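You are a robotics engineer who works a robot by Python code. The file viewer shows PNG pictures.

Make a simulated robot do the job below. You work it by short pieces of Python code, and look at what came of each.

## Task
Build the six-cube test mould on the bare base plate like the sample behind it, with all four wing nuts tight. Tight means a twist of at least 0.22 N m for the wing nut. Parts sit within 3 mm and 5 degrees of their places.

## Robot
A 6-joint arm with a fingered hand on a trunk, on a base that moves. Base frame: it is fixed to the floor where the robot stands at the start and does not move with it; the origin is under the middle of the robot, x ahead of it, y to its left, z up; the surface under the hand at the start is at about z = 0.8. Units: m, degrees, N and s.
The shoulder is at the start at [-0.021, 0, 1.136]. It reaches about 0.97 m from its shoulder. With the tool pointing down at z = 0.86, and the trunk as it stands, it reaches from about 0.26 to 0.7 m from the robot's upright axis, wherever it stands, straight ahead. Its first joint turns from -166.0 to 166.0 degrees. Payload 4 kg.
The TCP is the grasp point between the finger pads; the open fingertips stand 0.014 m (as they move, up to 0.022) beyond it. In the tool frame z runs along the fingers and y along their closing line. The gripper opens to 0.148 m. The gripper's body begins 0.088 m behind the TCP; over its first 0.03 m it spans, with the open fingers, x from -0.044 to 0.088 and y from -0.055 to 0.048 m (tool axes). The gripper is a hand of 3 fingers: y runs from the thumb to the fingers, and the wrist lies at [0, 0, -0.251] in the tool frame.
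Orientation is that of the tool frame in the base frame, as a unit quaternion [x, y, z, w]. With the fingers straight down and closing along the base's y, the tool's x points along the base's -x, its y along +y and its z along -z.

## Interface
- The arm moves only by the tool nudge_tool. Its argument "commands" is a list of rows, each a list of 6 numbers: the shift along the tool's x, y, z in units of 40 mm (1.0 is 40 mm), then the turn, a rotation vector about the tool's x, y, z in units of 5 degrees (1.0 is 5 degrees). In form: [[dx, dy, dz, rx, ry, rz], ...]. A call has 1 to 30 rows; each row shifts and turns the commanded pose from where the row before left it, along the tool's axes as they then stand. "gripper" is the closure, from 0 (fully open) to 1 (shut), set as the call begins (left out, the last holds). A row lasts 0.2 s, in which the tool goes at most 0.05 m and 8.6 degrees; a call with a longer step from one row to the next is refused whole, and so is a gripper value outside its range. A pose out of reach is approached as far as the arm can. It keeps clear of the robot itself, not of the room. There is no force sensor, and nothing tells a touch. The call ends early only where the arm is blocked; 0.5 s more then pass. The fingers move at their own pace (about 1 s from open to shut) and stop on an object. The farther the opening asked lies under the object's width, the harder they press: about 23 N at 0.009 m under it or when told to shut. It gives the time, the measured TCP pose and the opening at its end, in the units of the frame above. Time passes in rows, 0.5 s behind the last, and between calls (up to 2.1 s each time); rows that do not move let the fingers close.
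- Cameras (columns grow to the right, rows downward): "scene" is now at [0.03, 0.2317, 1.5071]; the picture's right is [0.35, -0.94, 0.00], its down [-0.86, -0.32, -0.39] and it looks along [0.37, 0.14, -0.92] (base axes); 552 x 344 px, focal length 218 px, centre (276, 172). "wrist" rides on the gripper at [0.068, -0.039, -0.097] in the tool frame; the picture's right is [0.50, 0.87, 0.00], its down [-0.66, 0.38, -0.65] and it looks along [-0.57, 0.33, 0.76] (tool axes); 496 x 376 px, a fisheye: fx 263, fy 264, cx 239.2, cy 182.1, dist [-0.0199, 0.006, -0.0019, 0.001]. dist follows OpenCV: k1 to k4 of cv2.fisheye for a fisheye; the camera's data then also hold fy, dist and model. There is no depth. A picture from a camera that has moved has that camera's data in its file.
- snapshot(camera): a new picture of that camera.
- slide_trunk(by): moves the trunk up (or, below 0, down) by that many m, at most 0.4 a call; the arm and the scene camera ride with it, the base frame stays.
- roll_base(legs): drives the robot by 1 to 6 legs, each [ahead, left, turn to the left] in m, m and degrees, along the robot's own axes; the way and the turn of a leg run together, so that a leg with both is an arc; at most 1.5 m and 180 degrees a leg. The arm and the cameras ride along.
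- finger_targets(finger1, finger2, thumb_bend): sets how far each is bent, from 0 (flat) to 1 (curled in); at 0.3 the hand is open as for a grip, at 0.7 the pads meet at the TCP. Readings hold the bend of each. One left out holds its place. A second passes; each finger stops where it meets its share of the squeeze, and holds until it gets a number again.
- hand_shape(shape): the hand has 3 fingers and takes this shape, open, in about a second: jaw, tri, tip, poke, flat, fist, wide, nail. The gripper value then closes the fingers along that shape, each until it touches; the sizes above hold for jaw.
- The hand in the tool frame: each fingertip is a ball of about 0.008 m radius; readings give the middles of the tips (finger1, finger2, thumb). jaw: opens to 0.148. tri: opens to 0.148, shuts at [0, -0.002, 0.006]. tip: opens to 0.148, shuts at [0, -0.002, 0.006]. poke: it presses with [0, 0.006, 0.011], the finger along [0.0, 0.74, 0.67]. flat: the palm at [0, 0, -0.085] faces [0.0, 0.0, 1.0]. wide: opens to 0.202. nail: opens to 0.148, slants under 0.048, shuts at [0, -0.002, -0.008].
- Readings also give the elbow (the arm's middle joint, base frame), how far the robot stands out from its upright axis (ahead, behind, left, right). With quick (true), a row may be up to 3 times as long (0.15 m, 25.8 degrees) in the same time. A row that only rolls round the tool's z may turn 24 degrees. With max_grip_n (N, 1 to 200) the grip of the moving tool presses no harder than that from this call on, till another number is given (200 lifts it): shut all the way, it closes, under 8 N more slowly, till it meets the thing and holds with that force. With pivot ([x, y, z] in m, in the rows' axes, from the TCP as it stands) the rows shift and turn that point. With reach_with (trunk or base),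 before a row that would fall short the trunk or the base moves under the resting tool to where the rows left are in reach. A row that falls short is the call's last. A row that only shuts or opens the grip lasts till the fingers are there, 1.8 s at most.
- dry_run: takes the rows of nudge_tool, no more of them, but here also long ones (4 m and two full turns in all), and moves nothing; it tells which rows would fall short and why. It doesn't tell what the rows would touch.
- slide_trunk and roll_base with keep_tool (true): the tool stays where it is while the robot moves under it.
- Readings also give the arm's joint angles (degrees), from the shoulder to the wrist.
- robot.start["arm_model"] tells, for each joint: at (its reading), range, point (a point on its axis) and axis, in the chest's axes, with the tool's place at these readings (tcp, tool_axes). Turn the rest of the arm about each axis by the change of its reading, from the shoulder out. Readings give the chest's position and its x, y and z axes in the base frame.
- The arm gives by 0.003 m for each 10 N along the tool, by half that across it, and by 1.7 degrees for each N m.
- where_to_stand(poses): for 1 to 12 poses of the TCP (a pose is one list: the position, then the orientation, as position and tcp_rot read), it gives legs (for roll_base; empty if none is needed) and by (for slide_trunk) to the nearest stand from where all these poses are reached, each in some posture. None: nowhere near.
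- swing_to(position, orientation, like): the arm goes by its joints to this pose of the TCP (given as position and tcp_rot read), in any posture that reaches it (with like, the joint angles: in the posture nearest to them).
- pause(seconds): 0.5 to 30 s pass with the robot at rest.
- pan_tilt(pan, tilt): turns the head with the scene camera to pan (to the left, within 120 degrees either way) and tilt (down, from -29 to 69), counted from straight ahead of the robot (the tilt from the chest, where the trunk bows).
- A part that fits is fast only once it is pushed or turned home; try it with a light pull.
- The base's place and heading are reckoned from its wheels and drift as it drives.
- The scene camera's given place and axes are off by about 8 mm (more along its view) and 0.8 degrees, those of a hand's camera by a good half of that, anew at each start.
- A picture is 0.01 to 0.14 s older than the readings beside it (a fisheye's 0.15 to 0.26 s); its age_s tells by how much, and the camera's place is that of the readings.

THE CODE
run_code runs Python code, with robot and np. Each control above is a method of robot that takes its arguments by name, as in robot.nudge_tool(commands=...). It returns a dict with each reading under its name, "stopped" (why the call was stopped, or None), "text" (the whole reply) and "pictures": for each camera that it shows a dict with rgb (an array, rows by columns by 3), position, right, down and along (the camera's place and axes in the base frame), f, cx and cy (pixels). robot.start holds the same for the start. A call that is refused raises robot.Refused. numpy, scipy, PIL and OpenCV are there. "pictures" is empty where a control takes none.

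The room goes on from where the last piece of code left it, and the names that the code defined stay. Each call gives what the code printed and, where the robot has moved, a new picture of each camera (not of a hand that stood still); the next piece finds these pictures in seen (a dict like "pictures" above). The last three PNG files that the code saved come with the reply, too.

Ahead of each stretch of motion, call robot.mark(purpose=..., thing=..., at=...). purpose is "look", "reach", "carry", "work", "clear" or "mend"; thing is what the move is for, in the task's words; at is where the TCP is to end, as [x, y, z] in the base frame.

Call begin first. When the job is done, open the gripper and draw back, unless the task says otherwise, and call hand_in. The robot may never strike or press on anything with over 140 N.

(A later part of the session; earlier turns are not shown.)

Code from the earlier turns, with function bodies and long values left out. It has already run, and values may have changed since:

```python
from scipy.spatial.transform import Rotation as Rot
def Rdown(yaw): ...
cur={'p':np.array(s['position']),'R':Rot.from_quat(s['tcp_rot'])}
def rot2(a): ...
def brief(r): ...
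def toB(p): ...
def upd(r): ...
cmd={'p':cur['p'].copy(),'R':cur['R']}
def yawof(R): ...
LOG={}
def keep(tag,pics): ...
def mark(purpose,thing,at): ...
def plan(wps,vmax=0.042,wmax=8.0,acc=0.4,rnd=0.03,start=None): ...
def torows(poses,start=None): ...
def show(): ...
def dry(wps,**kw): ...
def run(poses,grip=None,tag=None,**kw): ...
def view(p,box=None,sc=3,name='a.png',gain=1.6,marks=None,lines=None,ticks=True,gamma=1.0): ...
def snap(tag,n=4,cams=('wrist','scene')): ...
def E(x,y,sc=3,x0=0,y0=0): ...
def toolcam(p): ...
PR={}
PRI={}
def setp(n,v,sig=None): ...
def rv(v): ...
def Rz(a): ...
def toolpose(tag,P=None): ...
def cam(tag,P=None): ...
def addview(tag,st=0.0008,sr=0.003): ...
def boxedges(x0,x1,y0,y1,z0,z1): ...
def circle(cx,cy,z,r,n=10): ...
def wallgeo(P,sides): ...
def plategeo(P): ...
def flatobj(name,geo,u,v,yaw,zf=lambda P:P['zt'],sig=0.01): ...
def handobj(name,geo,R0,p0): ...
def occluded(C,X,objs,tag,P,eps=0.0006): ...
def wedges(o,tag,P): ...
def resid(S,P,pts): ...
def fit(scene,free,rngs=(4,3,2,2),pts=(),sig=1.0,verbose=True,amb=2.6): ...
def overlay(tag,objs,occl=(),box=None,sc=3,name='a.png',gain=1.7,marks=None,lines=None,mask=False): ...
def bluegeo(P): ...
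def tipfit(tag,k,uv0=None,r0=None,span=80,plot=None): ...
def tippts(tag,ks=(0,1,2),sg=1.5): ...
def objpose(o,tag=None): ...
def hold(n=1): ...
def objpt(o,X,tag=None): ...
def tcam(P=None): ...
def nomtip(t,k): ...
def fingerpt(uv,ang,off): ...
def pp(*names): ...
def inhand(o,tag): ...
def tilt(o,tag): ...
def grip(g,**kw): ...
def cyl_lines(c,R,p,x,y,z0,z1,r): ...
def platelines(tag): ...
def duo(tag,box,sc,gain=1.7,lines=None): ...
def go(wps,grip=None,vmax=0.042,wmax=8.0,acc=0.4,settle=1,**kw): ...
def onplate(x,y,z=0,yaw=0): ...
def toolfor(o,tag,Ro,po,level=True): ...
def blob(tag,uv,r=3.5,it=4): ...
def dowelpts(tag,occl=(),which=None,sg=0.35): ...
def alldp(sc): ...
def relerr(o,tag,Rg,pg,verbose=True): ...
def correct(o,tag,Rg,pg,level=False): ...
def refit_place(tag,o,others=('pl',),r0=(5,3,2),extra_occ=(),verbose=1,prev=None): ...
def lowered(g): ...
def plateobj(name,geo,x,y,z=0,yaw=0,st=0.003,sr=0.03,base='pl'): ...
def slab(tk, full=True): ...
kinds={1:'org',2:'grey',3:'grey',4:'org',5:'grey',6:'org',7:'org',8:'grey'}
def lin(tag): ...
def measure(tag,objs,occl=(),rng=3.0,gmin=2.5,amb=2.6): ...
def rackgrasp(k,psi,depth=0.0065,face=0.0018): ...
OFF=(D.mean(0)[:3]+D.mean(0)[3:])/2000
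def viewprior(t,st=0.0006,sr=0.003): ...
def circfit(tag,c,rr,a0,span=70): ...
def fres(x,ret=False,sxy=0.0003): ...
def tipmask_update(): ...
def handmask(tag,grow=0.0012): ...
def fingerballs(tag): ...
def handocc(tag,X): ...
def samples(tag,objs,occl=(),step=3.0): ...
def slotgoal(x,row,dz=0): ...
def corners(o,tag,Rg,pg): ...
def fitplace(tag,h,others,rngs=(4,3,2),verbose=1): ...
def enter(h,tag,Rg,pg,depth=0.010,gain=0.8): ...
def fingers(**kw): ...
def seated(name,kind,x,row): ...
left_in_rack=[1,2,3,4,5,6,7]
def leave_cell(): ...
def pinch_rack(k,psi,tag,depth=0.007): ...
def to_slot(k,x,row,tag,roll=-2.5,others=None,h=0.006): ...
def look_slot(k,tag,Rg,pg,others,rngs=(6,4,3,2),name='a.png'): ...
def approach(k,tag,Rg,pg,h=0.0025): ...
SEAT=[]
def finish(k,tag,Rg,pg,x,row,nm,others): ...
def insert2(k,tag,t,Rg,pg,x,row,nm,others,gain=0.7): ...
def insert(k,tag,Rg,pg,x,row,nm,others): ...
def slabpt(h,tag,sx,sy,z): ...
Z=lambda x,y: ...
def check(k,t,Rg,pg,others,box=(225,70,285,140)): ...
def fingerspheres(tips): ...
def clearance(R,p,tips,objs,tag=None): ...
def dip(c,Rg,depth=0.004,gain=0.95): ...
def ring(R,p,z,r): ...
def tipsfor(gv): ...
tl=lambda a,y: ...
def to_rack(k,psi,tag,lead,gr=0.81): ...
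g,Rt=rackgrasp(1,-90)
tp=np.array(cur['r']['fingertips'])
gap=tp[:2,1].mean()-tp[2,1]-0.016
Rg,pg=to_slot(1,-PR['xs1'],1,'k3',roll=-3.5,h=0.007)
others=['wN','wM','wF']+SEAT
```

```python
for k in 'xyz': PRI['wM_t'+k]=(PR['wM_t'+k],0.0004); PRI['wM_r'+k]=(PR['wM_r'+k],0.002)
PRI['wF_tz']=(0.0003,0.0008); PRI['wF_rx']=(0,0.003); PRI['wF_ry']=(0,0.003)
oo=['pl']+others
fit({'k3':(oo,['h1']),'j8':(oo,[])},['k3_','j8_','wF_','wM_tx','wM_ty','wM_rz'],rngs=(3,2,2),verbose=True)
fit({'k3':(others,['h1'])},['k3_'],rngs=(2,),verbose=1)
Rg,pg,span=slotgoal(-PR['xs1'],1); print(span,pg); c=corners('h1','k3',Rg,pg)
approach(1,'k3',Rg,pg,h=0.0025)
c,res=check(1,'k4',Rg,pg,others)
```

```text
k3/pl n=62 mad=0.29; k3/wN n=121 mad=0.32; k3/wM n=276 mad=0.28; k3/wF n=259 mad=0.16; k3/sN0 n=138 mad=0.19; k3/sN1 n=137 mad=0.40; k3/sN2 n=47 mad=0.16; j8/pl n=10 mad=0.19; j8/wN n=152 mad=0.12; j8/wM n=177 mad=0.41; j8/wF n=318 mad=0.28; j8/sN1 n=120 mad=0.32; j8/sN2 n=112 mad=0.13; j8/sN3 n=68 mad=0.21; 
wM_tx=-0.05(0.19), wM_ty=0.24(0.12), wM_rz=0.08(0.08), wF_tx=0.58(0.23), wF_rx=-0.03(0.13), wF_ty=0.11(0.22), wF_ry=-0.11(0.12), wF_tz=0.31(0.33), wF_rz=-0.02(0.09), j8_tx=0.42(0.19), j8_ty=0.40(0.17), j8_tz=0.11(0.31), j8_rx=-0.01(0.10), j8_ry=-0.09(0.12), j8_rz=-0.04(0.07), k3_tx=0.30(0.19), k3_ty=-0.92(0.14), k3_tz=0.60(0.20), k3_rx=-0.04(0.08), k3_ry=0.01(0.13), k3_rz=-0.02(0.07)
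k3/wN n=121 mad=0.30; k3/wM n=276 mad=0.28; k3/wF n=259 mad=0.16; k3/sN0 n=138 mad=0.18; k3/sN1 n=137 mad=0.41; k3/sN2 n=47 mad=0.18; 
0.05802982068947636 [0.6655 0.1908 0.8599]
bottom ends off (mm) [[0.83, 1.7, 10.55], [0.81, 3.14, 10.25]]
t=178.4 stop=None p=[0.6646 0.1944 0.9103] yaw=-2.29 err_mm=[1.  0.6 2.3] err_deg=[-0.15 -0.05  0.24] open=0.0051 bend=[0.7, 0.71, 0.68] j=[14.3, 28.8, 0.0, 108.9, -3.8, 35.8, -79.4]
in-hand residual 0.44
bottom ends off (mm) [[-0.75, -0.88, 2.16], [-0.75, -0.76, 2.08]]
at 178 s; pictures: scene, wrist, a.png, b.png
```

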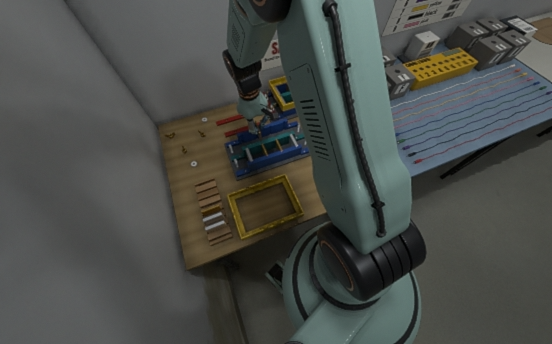

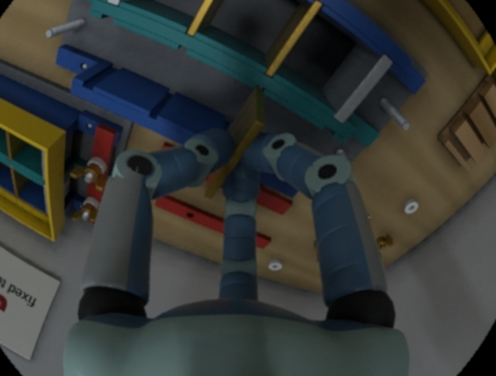

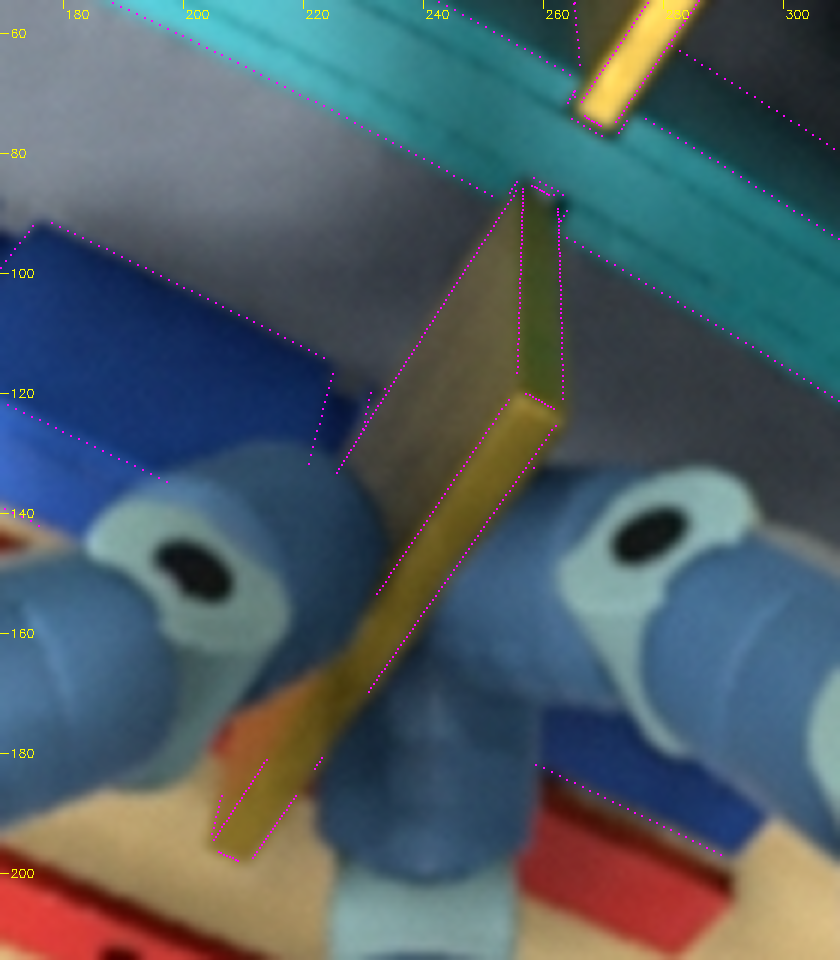

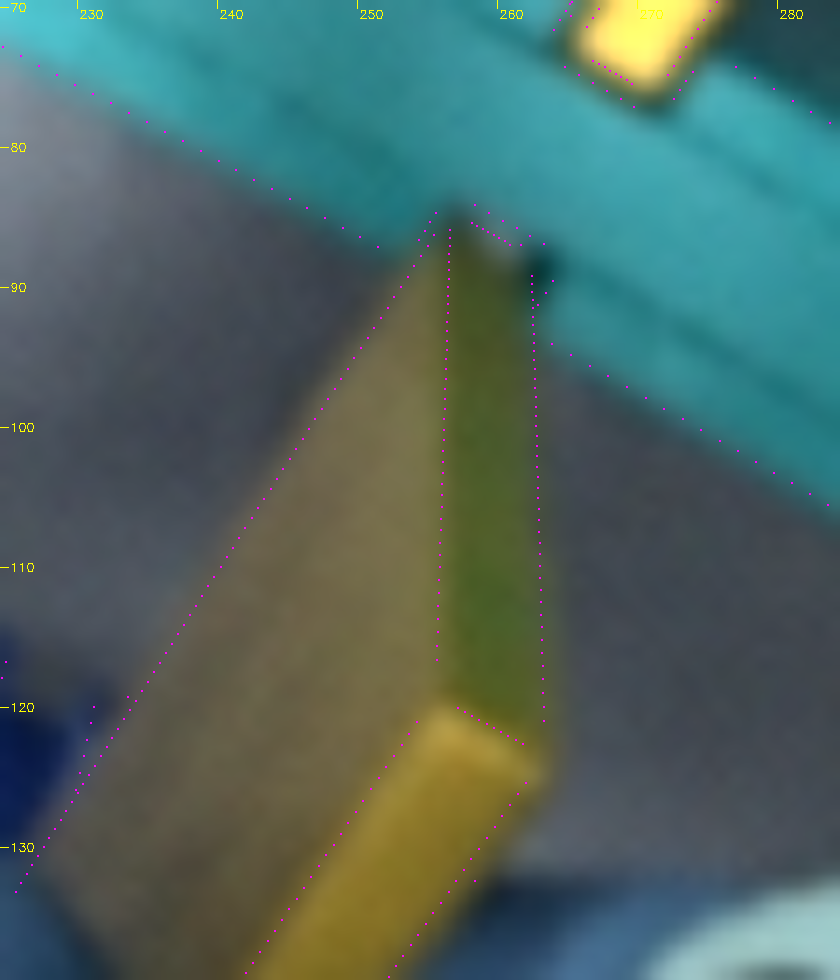

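```python
c2=c.copy(); c2[:,0]=-0.0003; c2[:,1]*=0.85
dip(c2,Rg,depth=0.0045)
c,res=check(1,'k5',Rg,pg,others)
```

```text
t=180.3 stop=None p=[0.6661 0.1934 0.9042] yaw=-2.29 err_mm=[ 2.2 -1.   2.9] err_deg=[-0.15 -0.05  0.24] open=0.0051 bend=[0.7, 0.71, 0.68] j=[14.3, 29.6, 0.0, 108.7, -3.9, 35.2, -79.4]
in-hand residual 0.53
bottom ends off (mm) [[0.49, -0.76, -4.05], [0.49, -0.66, -4.23]]
at 180 s; pictures: scene, wrist, a.png, b.png
```

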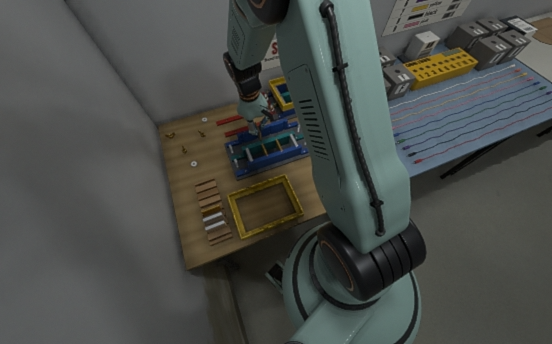

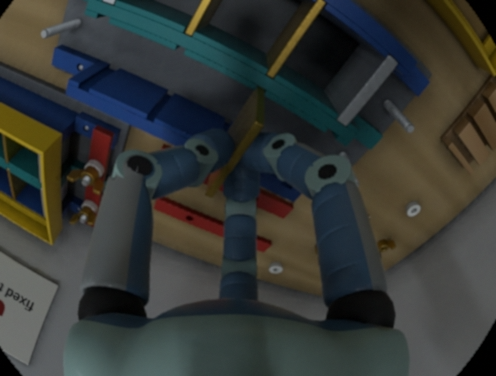

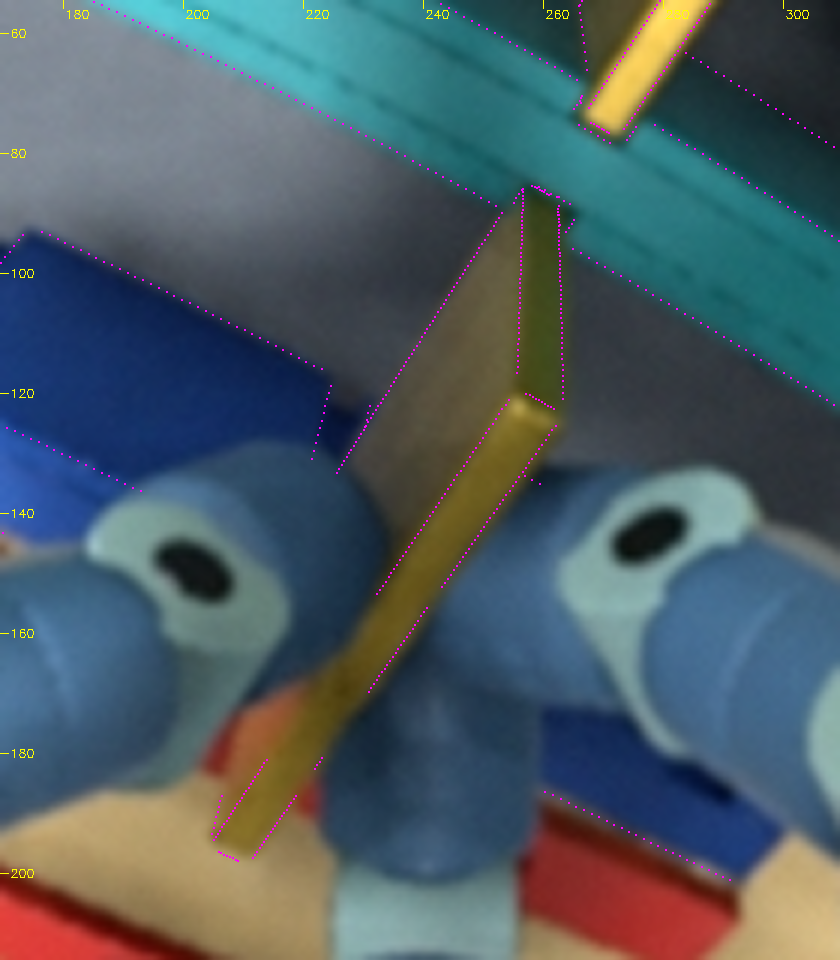

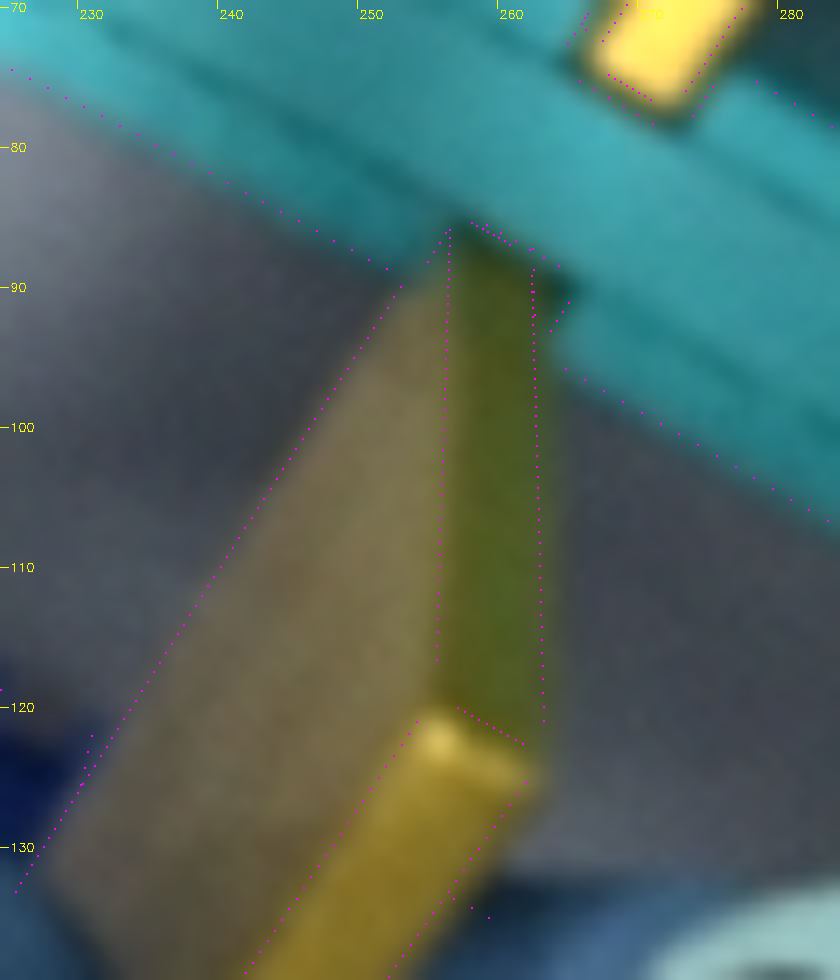

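```python
keepH={n:PR[n] for n in PR if n.startswith('h1_')}
fit({'k5':(['h1'],others)},['h1_'],rngs=(2,1.5),verbose=True); c5=corners('h1','k5',Rg,pg)
if c5[:,2].max()<-0.002:
    top=cmd['p']+Rg@np.array([-0.0006,0.0005,0]); end=top-[0,0,0.012]
    run([(top,cmd['R'])]+plan([(end,cmd['R'])],vmax=0.004,acc=0.5,start=(top,cmd['R']))+[(end,cmd['R'])]*2)
    t='k6'; snap(t); addview(t,0.002,0.004); look_slot(1,t,Rg,pg,others,rngs=(4,3,2))
```

```text
k5/h1 n=142 mad=0.22; 
h1_tx=-0.87(0.69), h1_ty=-3.38(0.43), h1_tz=-0.76(1.18), h1_rx=-3.74(0.32), h1_ry=1.68(0.89), h1_rz=-0.95(0.57)
bottom ends off (mm) [[0.19, -0.46, -4.28], [0.17, -0.31, -5.62]]
t=181.8 stop=None p=[0.6648 0.1945 0.8917] yaw=-2.28 err_mm=[ 1.5 -0.5  2.4] err_deg=[-0.13  0.07  0.24] open=0.0052 bend=[0.7, 0.71, 0.68] j=[14.1, 31.0, 0.0, 108.8, -4.1, 33.7, -78.9]
k6/h1 n=144 mad=0.24; 
h1_tx=-0.35(0.73), h1_ty=-3.59(0.47), h1_tz=-1.32(1.29), h1_rx=-3.18(0.40), h1_ry=0.67(1.01), h1_rz=-1.04(0.56)
off goal (mm) [-0.03  0.74 33.5 ] yaw,pitch,roll [ 0.25  0.32 -0.88] | in hand [-0.3 -3.6 -1.3]
bottom ends off (mm) [[-0.3, -0.15, -16.04], [-0.3, 0.1, -16.35]]
at 182 s; pictures: scene, wrist, a.png
```

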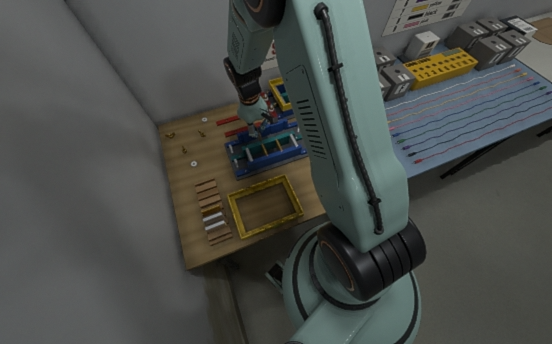

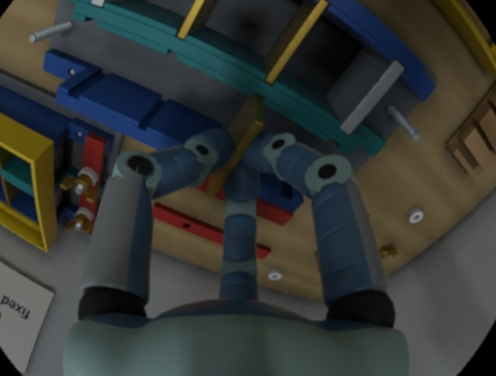

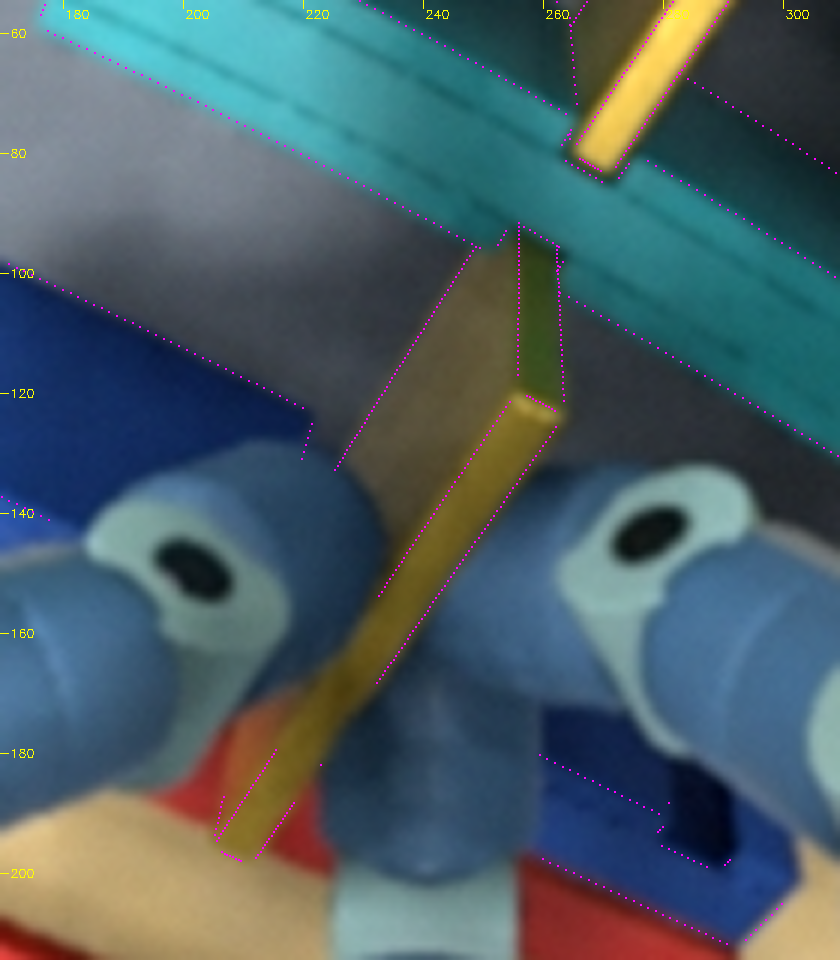

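```python
finish(1,'k6',Rg,pg,-PR['xs1'],1,'sF1',others)
def leave_cell():
    p0=cmd['p'].copy(); q=p0+cmd['R'].apply([0,0.0035,0])
    return [(q+[0,0,0.003],cmd['R']),(q+[0,0,0.035],cmd['R'])]
if abs(PR['sF1_tz'])<0.0035:
    lead=leave_cell(); lead.append((lead[-1][0]+[-0.025,0.02,0.014],Rdown(-9)))
    to_rack(2,-90,'m1',lead,gr=None)
```

```text
t=183.3 stop=None p=[0.664  0.1939 0.8601] yaw=-2.40 err_mm=[ 0.7 -0.6  2.9] err_deg=[-0.13  0.06  0.13] open=0.0052 bend=[0.7, 0.71, 0.68] j=[14.0, 34.8, 0.0, 108.7, -4.5, 30.1, -78.3]
t=184.2 stop=None p=[0.6652 0.1947 0.8609] yaw=-2.29 err_mm=[1.9 0.1 3.7] err_deg=[-0.03 -0.06  0.24] open=0.0135 bend=[0.7, 0.7, 0.62] j=[14.1, 34.8, 0.0, 108.6, -4.3, 30.1, -78.6]
[[0.0079, 0.0056, 0.0053], [-0.0058, 0.0057, 0.0059], [-0.0006, -0.022, 0.0051]]
k6r/sF1 n=159 mad=0.14; 
sF1_tx=-0.24(0.60), sF1_rx=-0.13(0.24), sF1_ty=-0.41(0.27), sF1_ry=0.22(0.67), sF1_tz=0.34(1.03), sF1_rz=0.35(0.25)
t=187.6 stop=None p=[0.4106 0.4256 0.8853] yaw=-90.03 err_mm=[0.6 0.4 3.2] err_deg=[-0.14  0.18 -0.05] open=0.0134 bend=[0.7, 0.7, 0.62] j=[-29.5, 20.9, 0.0, 135.4, -10.8, 18.1, 58.9]
m1/r3 n=21 mad=0.23; m1/r4 n=24 mad=0.51; m1/r2 n=66 mad=0.21; 
m1/r2 n=66 mad=0.22; 
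r2_u=408.69(0.10), r2_v=424.99(0.24)
tool-cmd [2.3 0.6 2.1]
at 188 s; pictures: scene, wrist, b.png, a.png
```

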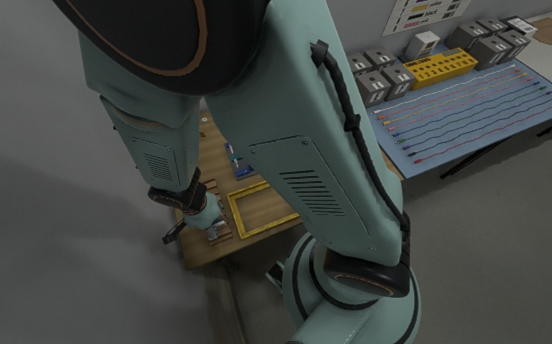

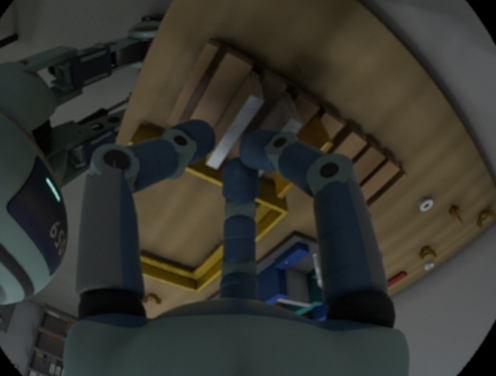

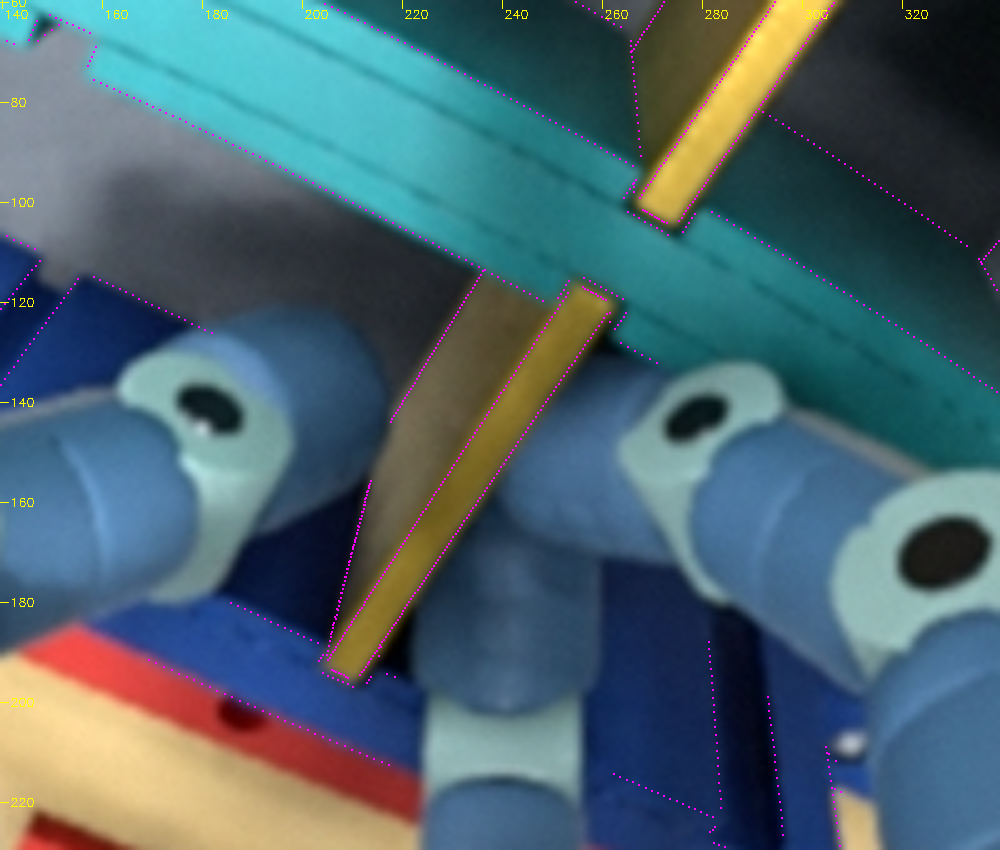

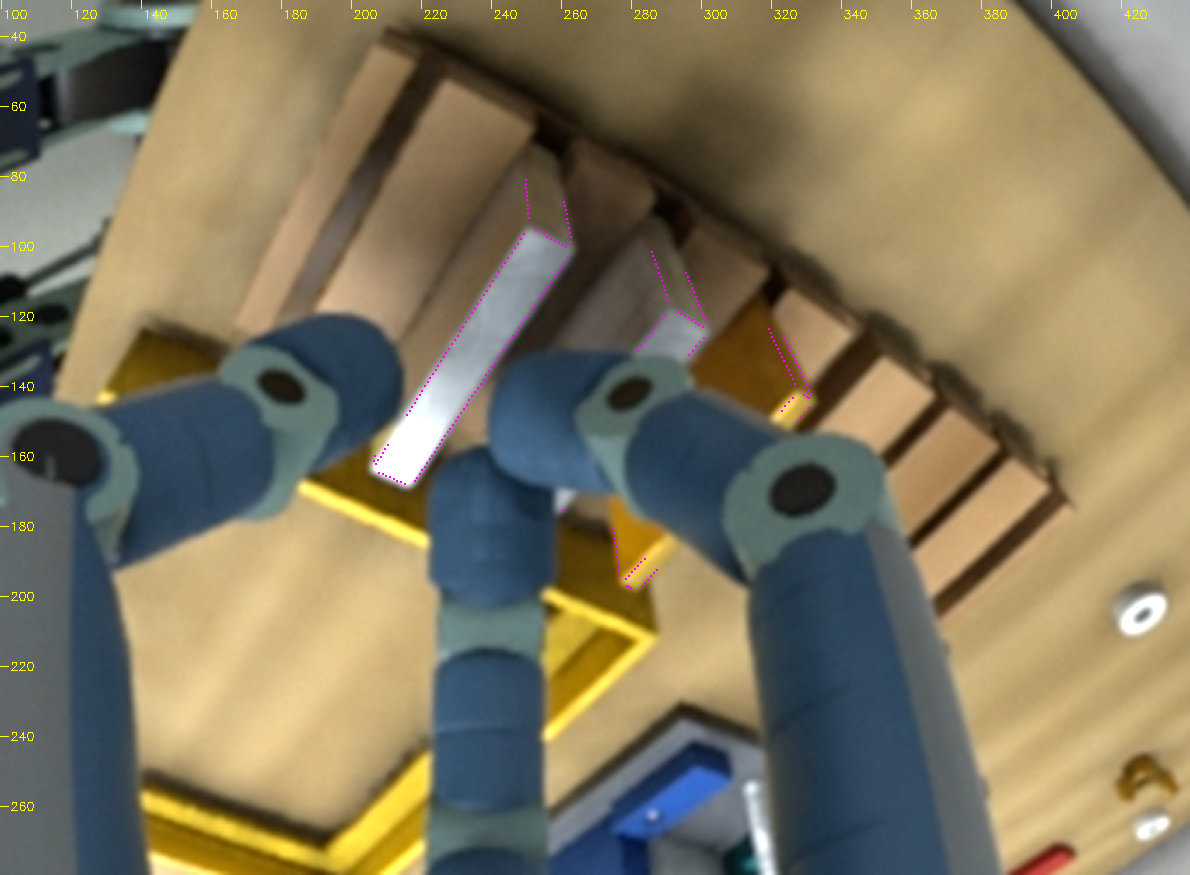

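```python
pinch_rack(2,-90,'m1',depth=0.007)
snap('m2'); view(LOG['m2']['wrist'],box=(140,40,400,260),sc=4,gain=2.4,name='c.png')
if 0.007<cur['r']['opening']<0.0125:
    Rg,pg=to_slot(2,-PR['xs2'],1,'m3',roll=-3.3,h=0.006)
    others=['wN','wM','wF']+SEAT
    fit({'m3':(others,['h2'])},['m3_'],rngs=(6,4,3,2),verbose=1)
    look_slot(2,'m3',Rg,pg,others)
```

```text
t=189.4 stop=None p=[0.41   0.4236 0.8549] yaw=-90.03 err_mm=[ 1.3 -0.8  2.1] err_deg=[-0.14  0.18 -0.05] open=0.0295 bend=[0.62, 0.63, 0.62] j=[-29.2, 25.7, 0.0, 135.7, -14.5, 13.1, 62.5]
[[0.0192, 0.0107, 0.0054], [-0.0188, 0.011, 0.006], [0.0001, -0.022, 0.0064]]
t=191.6 stop=None p=[0.4102 0.4239 0.8546] yaw=-90.03 err_mm=[ 1.5 -0.5  1.8] err_deg=[-0.14  0.18 -0.05] open=0.0097 bend=[0.71, 0.7, 0.67] j=[-29.2, 25.7, 0.0, 135.7, -14.5, 13.1, 62.6]
[[0.004, 0.006, 0.0049], [-0.0078, 0.0046, 0.0043], [0.0003, -0.0143, 0.0056]]
t=195.3 stop=None p=[0.6672 0.2549 0.9161] yaw=-1.82 err_mm=[1.5 0.5 1.9] err_deg=[-0.04 -0.05 -0.18] open=0.0104 bend=[0.71, 0.7, 0.66] j=[7.5, 29.3, 0.0, 106.2, -3.9, 38.4, -73.2]
[[0.0029, 0.0055, 0.0052], [-0.009, 0.0046, 0.003], [0.0, -0.0155, 0.0062]]
m3/wN n=84 mad=0.42; m3/wM n=248 mad=0.32; m3/wF n=282 mad=0.15; m3/sN0 n=137 mad=0.23; m3/sN1 n=43 mad=0.61; m3/sF1 n=133 mad=0.29; 
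m3/h2 n=188 mad=0.17; 
h2_tx=1.57(0.33), h2_ty=-5.79(0.27), h2_tz=-2.02(0.73), h2_rx=-4.13(0.19), h2_ry=-0.41(0.34), h2_rz=1.54(0.29)
off goal (mm) [-0.64  1.09 58.86] yaw,pitch,roll [-1.62 -0.58  0.87] | in hand [ 1.6 -5.8 -2. ]
bottom ends off (mm) [[-0.1, 2.62, 8.88], [-0.12, 1.03, 9.45]]
at 195 s; pictures: scene, wrist, c.png, a.png
```

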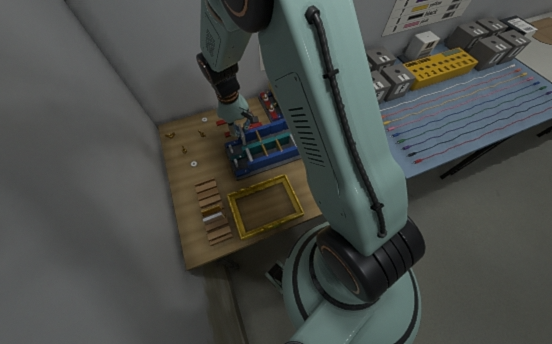

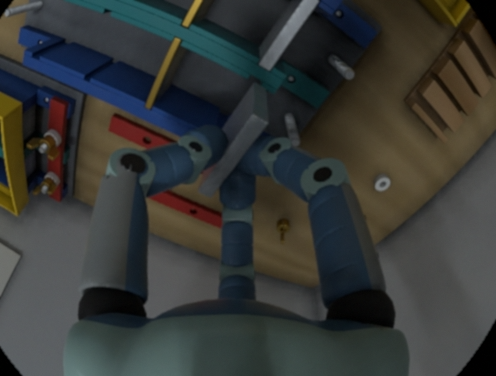

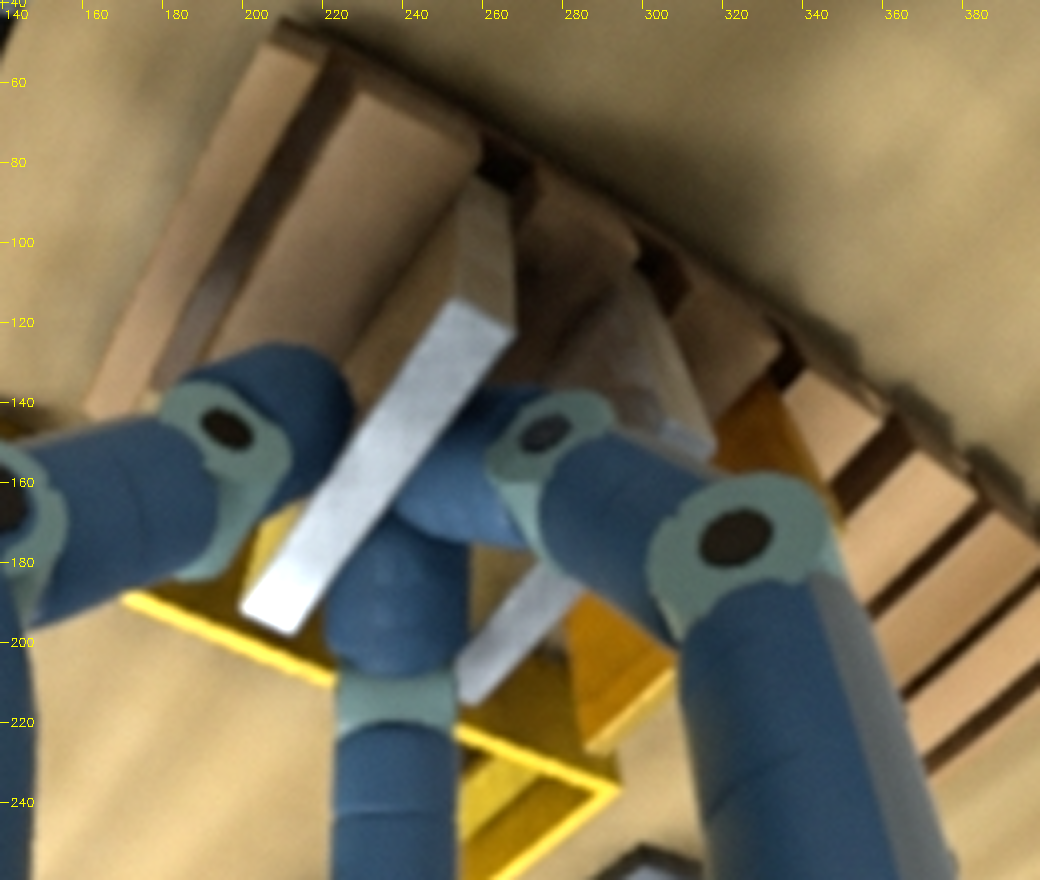

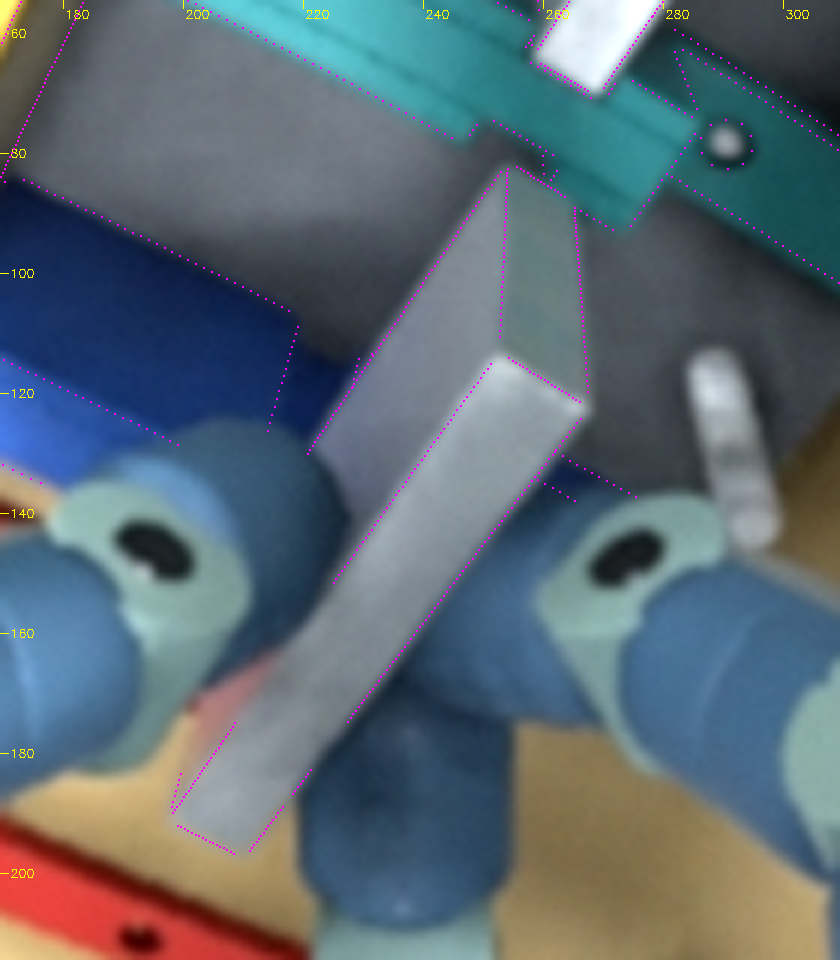

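```python
approach(2,'m3',Rg,pg,h=0.0025)
c,res=check(2,'m4',Rg,pg,others)
```

```text
t=196.6 stop=None p=[0.6668 0.2538 0.9093] yaw=0.05 err_mm=[0.6 0.5 1.6] err_deg=[ 0.17 -0.08  0.04] open=0.0103 bend=[0.71, 0.7, 0.66] j=[7.5, 30.2, 0.0, 105.6, -4.7, 38.8, -74.4]
in-hand residual 0.29
bottom ends off (mm) [[0.07, -0.81, 3.33], [0.07, -0.68, 3.27]]
at 197 s; pictures: scene, wrist, a.png, b.png
```

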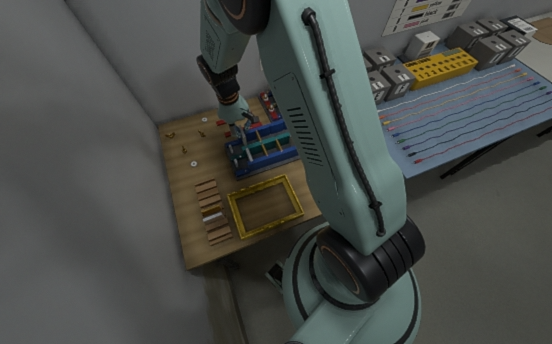

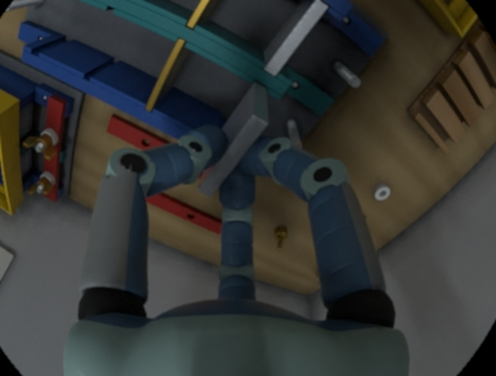

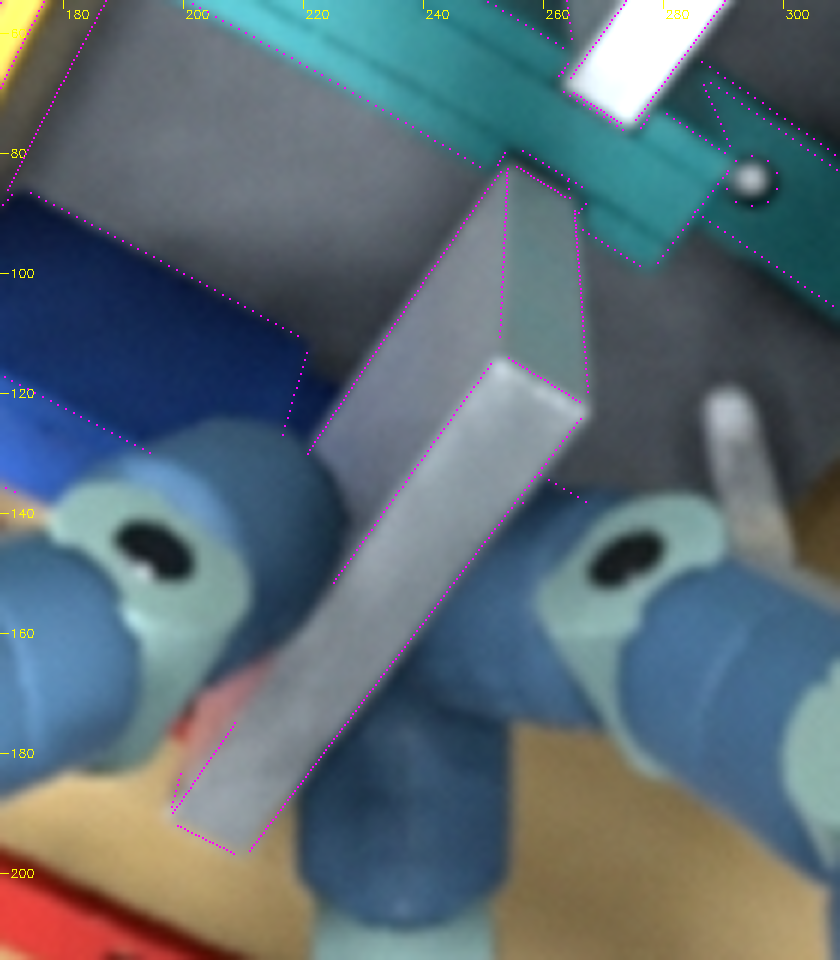

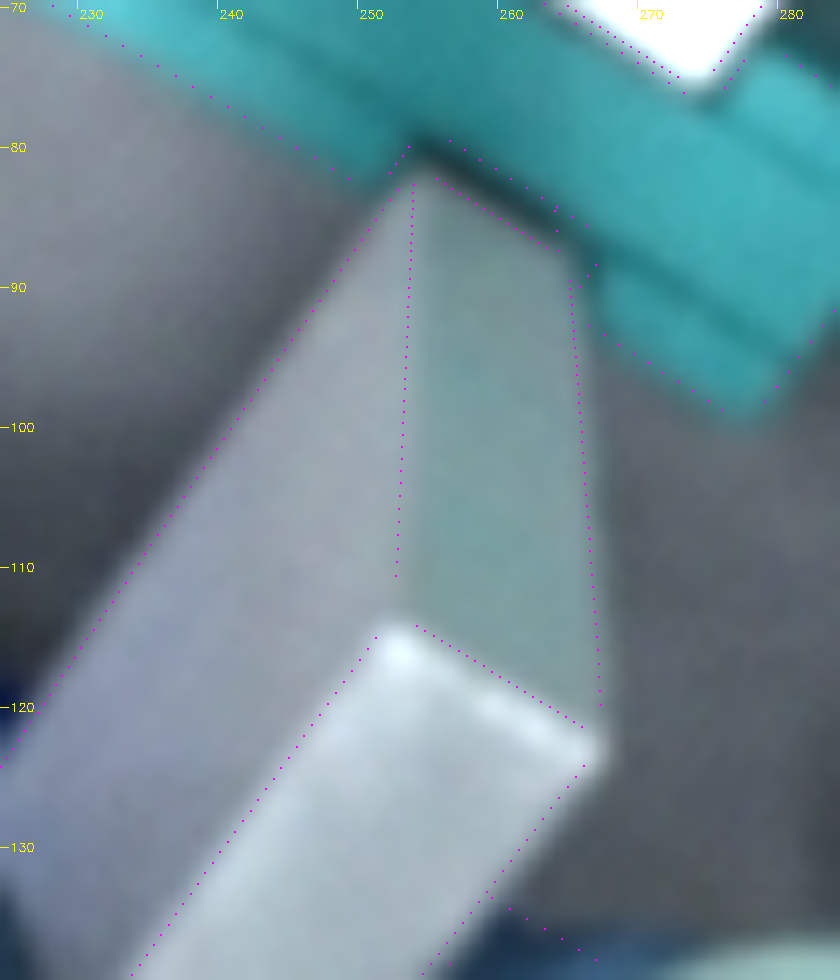

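```python
c2=c.copy(); c2[:,0]+=0.0003
dip(c2,Rg,depth=0.005,gain=1.0)
c,res=check(2,'m5',Rg,pg,others)
def entered(k,t,Rg,pg,others):
    hn='h%d'%k; before=inhand(hn,t)[0]
    fit({t:([hn],others)},[hn+'_'],rngs=(3,2,1.5),verbose=True); c=corners(hn,t,Rg,pg)
    dang=np.degrees(Rot.from_matrix(before.T@inhand(hn,t)[0]).magnitude()); print('turned in hand',round(dang,2))
    return c[:,2].max()<-0.0025 and dang<2.6, c
ok,c5=entered(2,'m5',Rg,pg,others); print(ok)
```

```text
t=198.5 stop=None p=[0.6666 0.2524 0.9009] yaw=0.05 err_mm=[ 0.8 -1.7  1.5] err_deg=[ 0.06 -0.07  0.04] open=0.0099 bend=[0.71, 0.7, 0.66] j=[7.3, 31.2, 0.0, 105.7, -4.9, 37.6, -73.9]
in-hand residual 0.37
bottom ends off (mm) [[-0.43, 0.58, -5.67], [-0.43, 0.75, -5.72]]
m5/h2 n=183 mad=0.15; 
h2_tx=1.57(0.39), h2_ty=-5.95(0.29), h2_tz=-2.25(0.80), h2_rx=-3.33(0.20), h2_ry=0.56(0.61), h2_rz=1.80(0.32)
bottom ends off (mm) [[-1.25, -0.12, -4.95], [-1.26, -0.25, -5.93]]
turned in hand 1.28
True
at 199 s; pictures: scene, wrist, a.png, b.png
```

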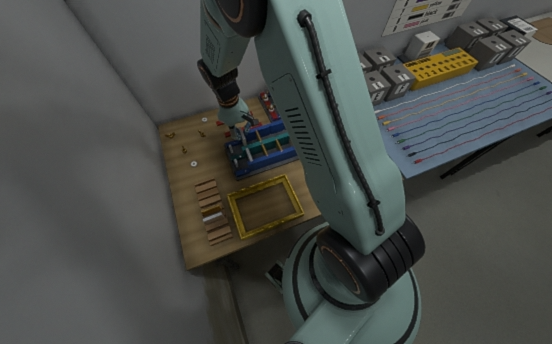

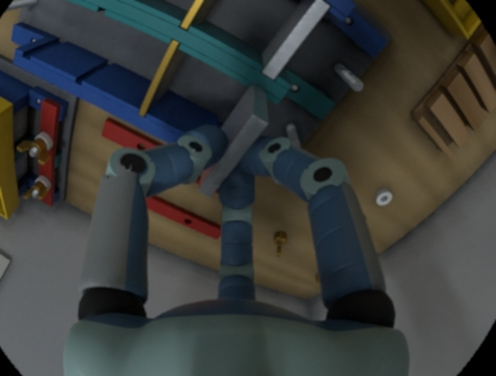

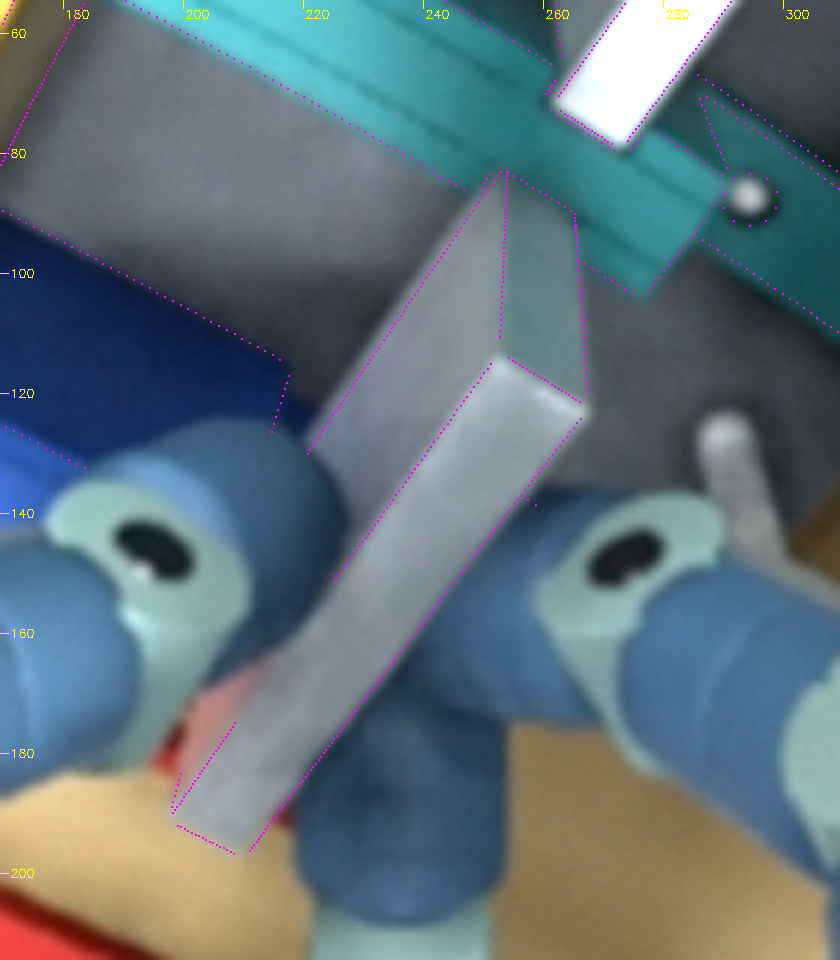

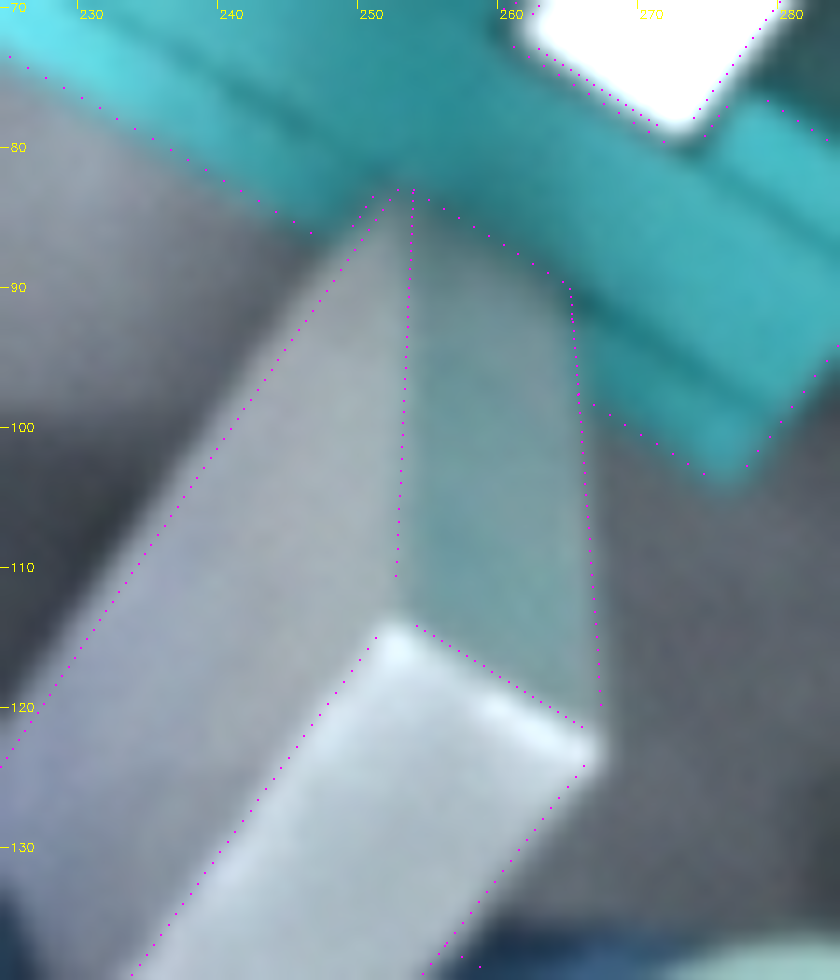

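```python
finish(2,'m5',Rg,pg,-PR['xs2'],1,'sF0',others)
if abs(PR['sF0_tz'])<0.0035:
    lead=leave_cell(); lead.append((lead[-1][0]+[-0.025,0.02,0.014],Rdown(-9)))
    to_rack(3,-90,'n1',lead,gr=None)
```

```text
t=200.2 stop=None p=[0.6665 0.2541 0.8606] yaw=0.04 err_mm=[0.5 0.2 3.5] err_deg=[ 0.15 -0.3   0.05] open=0.0099 bend=[0.71, 0.7, 0.66] j=[7.2, 35.9, 0.0, 105.8, -5.5, 32.8, -73.2]
t=201.2 stop=None p=[0.6676 0.2563 0.8598] yaw=0.16 err_mm=[1.6 2.4 2.7] err_deg=[ 0.15 -0.3   0.16] open=0.0115 bend=[0.71, 0.71, 0.62] j=[7.1, 35.9, 0.0, 105.8, -5.4, 32.6, -73.2]
[[0.0043, 0.0029, 0.005], [-0.0081, 0.0021, 0.0032], [0.0001, -0.0236, 0.0056]]
m5r/sF0 n=153 mad=0.14; 
sF0_tx=-0.71(0.44), sF0_rx=-0.12(0.22), sF0_ty=-0.47(0.21), sF0_ry=-0.28(0.63), sF0_tz=2.60(0.80), sF0_rz=0.40(0.24)
t=204.6 stop=None p=[0.4396 0.4247 0.8837] yaw=-90.03 err_mm=[ 1.8 -0.5  1.6] err_deg=[-0.23  0.11 -0.01] open=0.0075 bend=[0.73, 0.7, 0.62] j=[-26.0, 22.2, 0.0, 132.1, -9.1, 19.9, 53.8]
n1/r4 n=14 mad=0.42; n1/r3 n=62 mad=0.19; 
n1/r3 n=62 mad=0.20; 
r3_u=436.60(0.10), r3_v=425.01(0.23)
tool-cmd [ 2.9 -0.8  1.7]
at 205 s; pictures: scene, wrist, b.png, a.png
```

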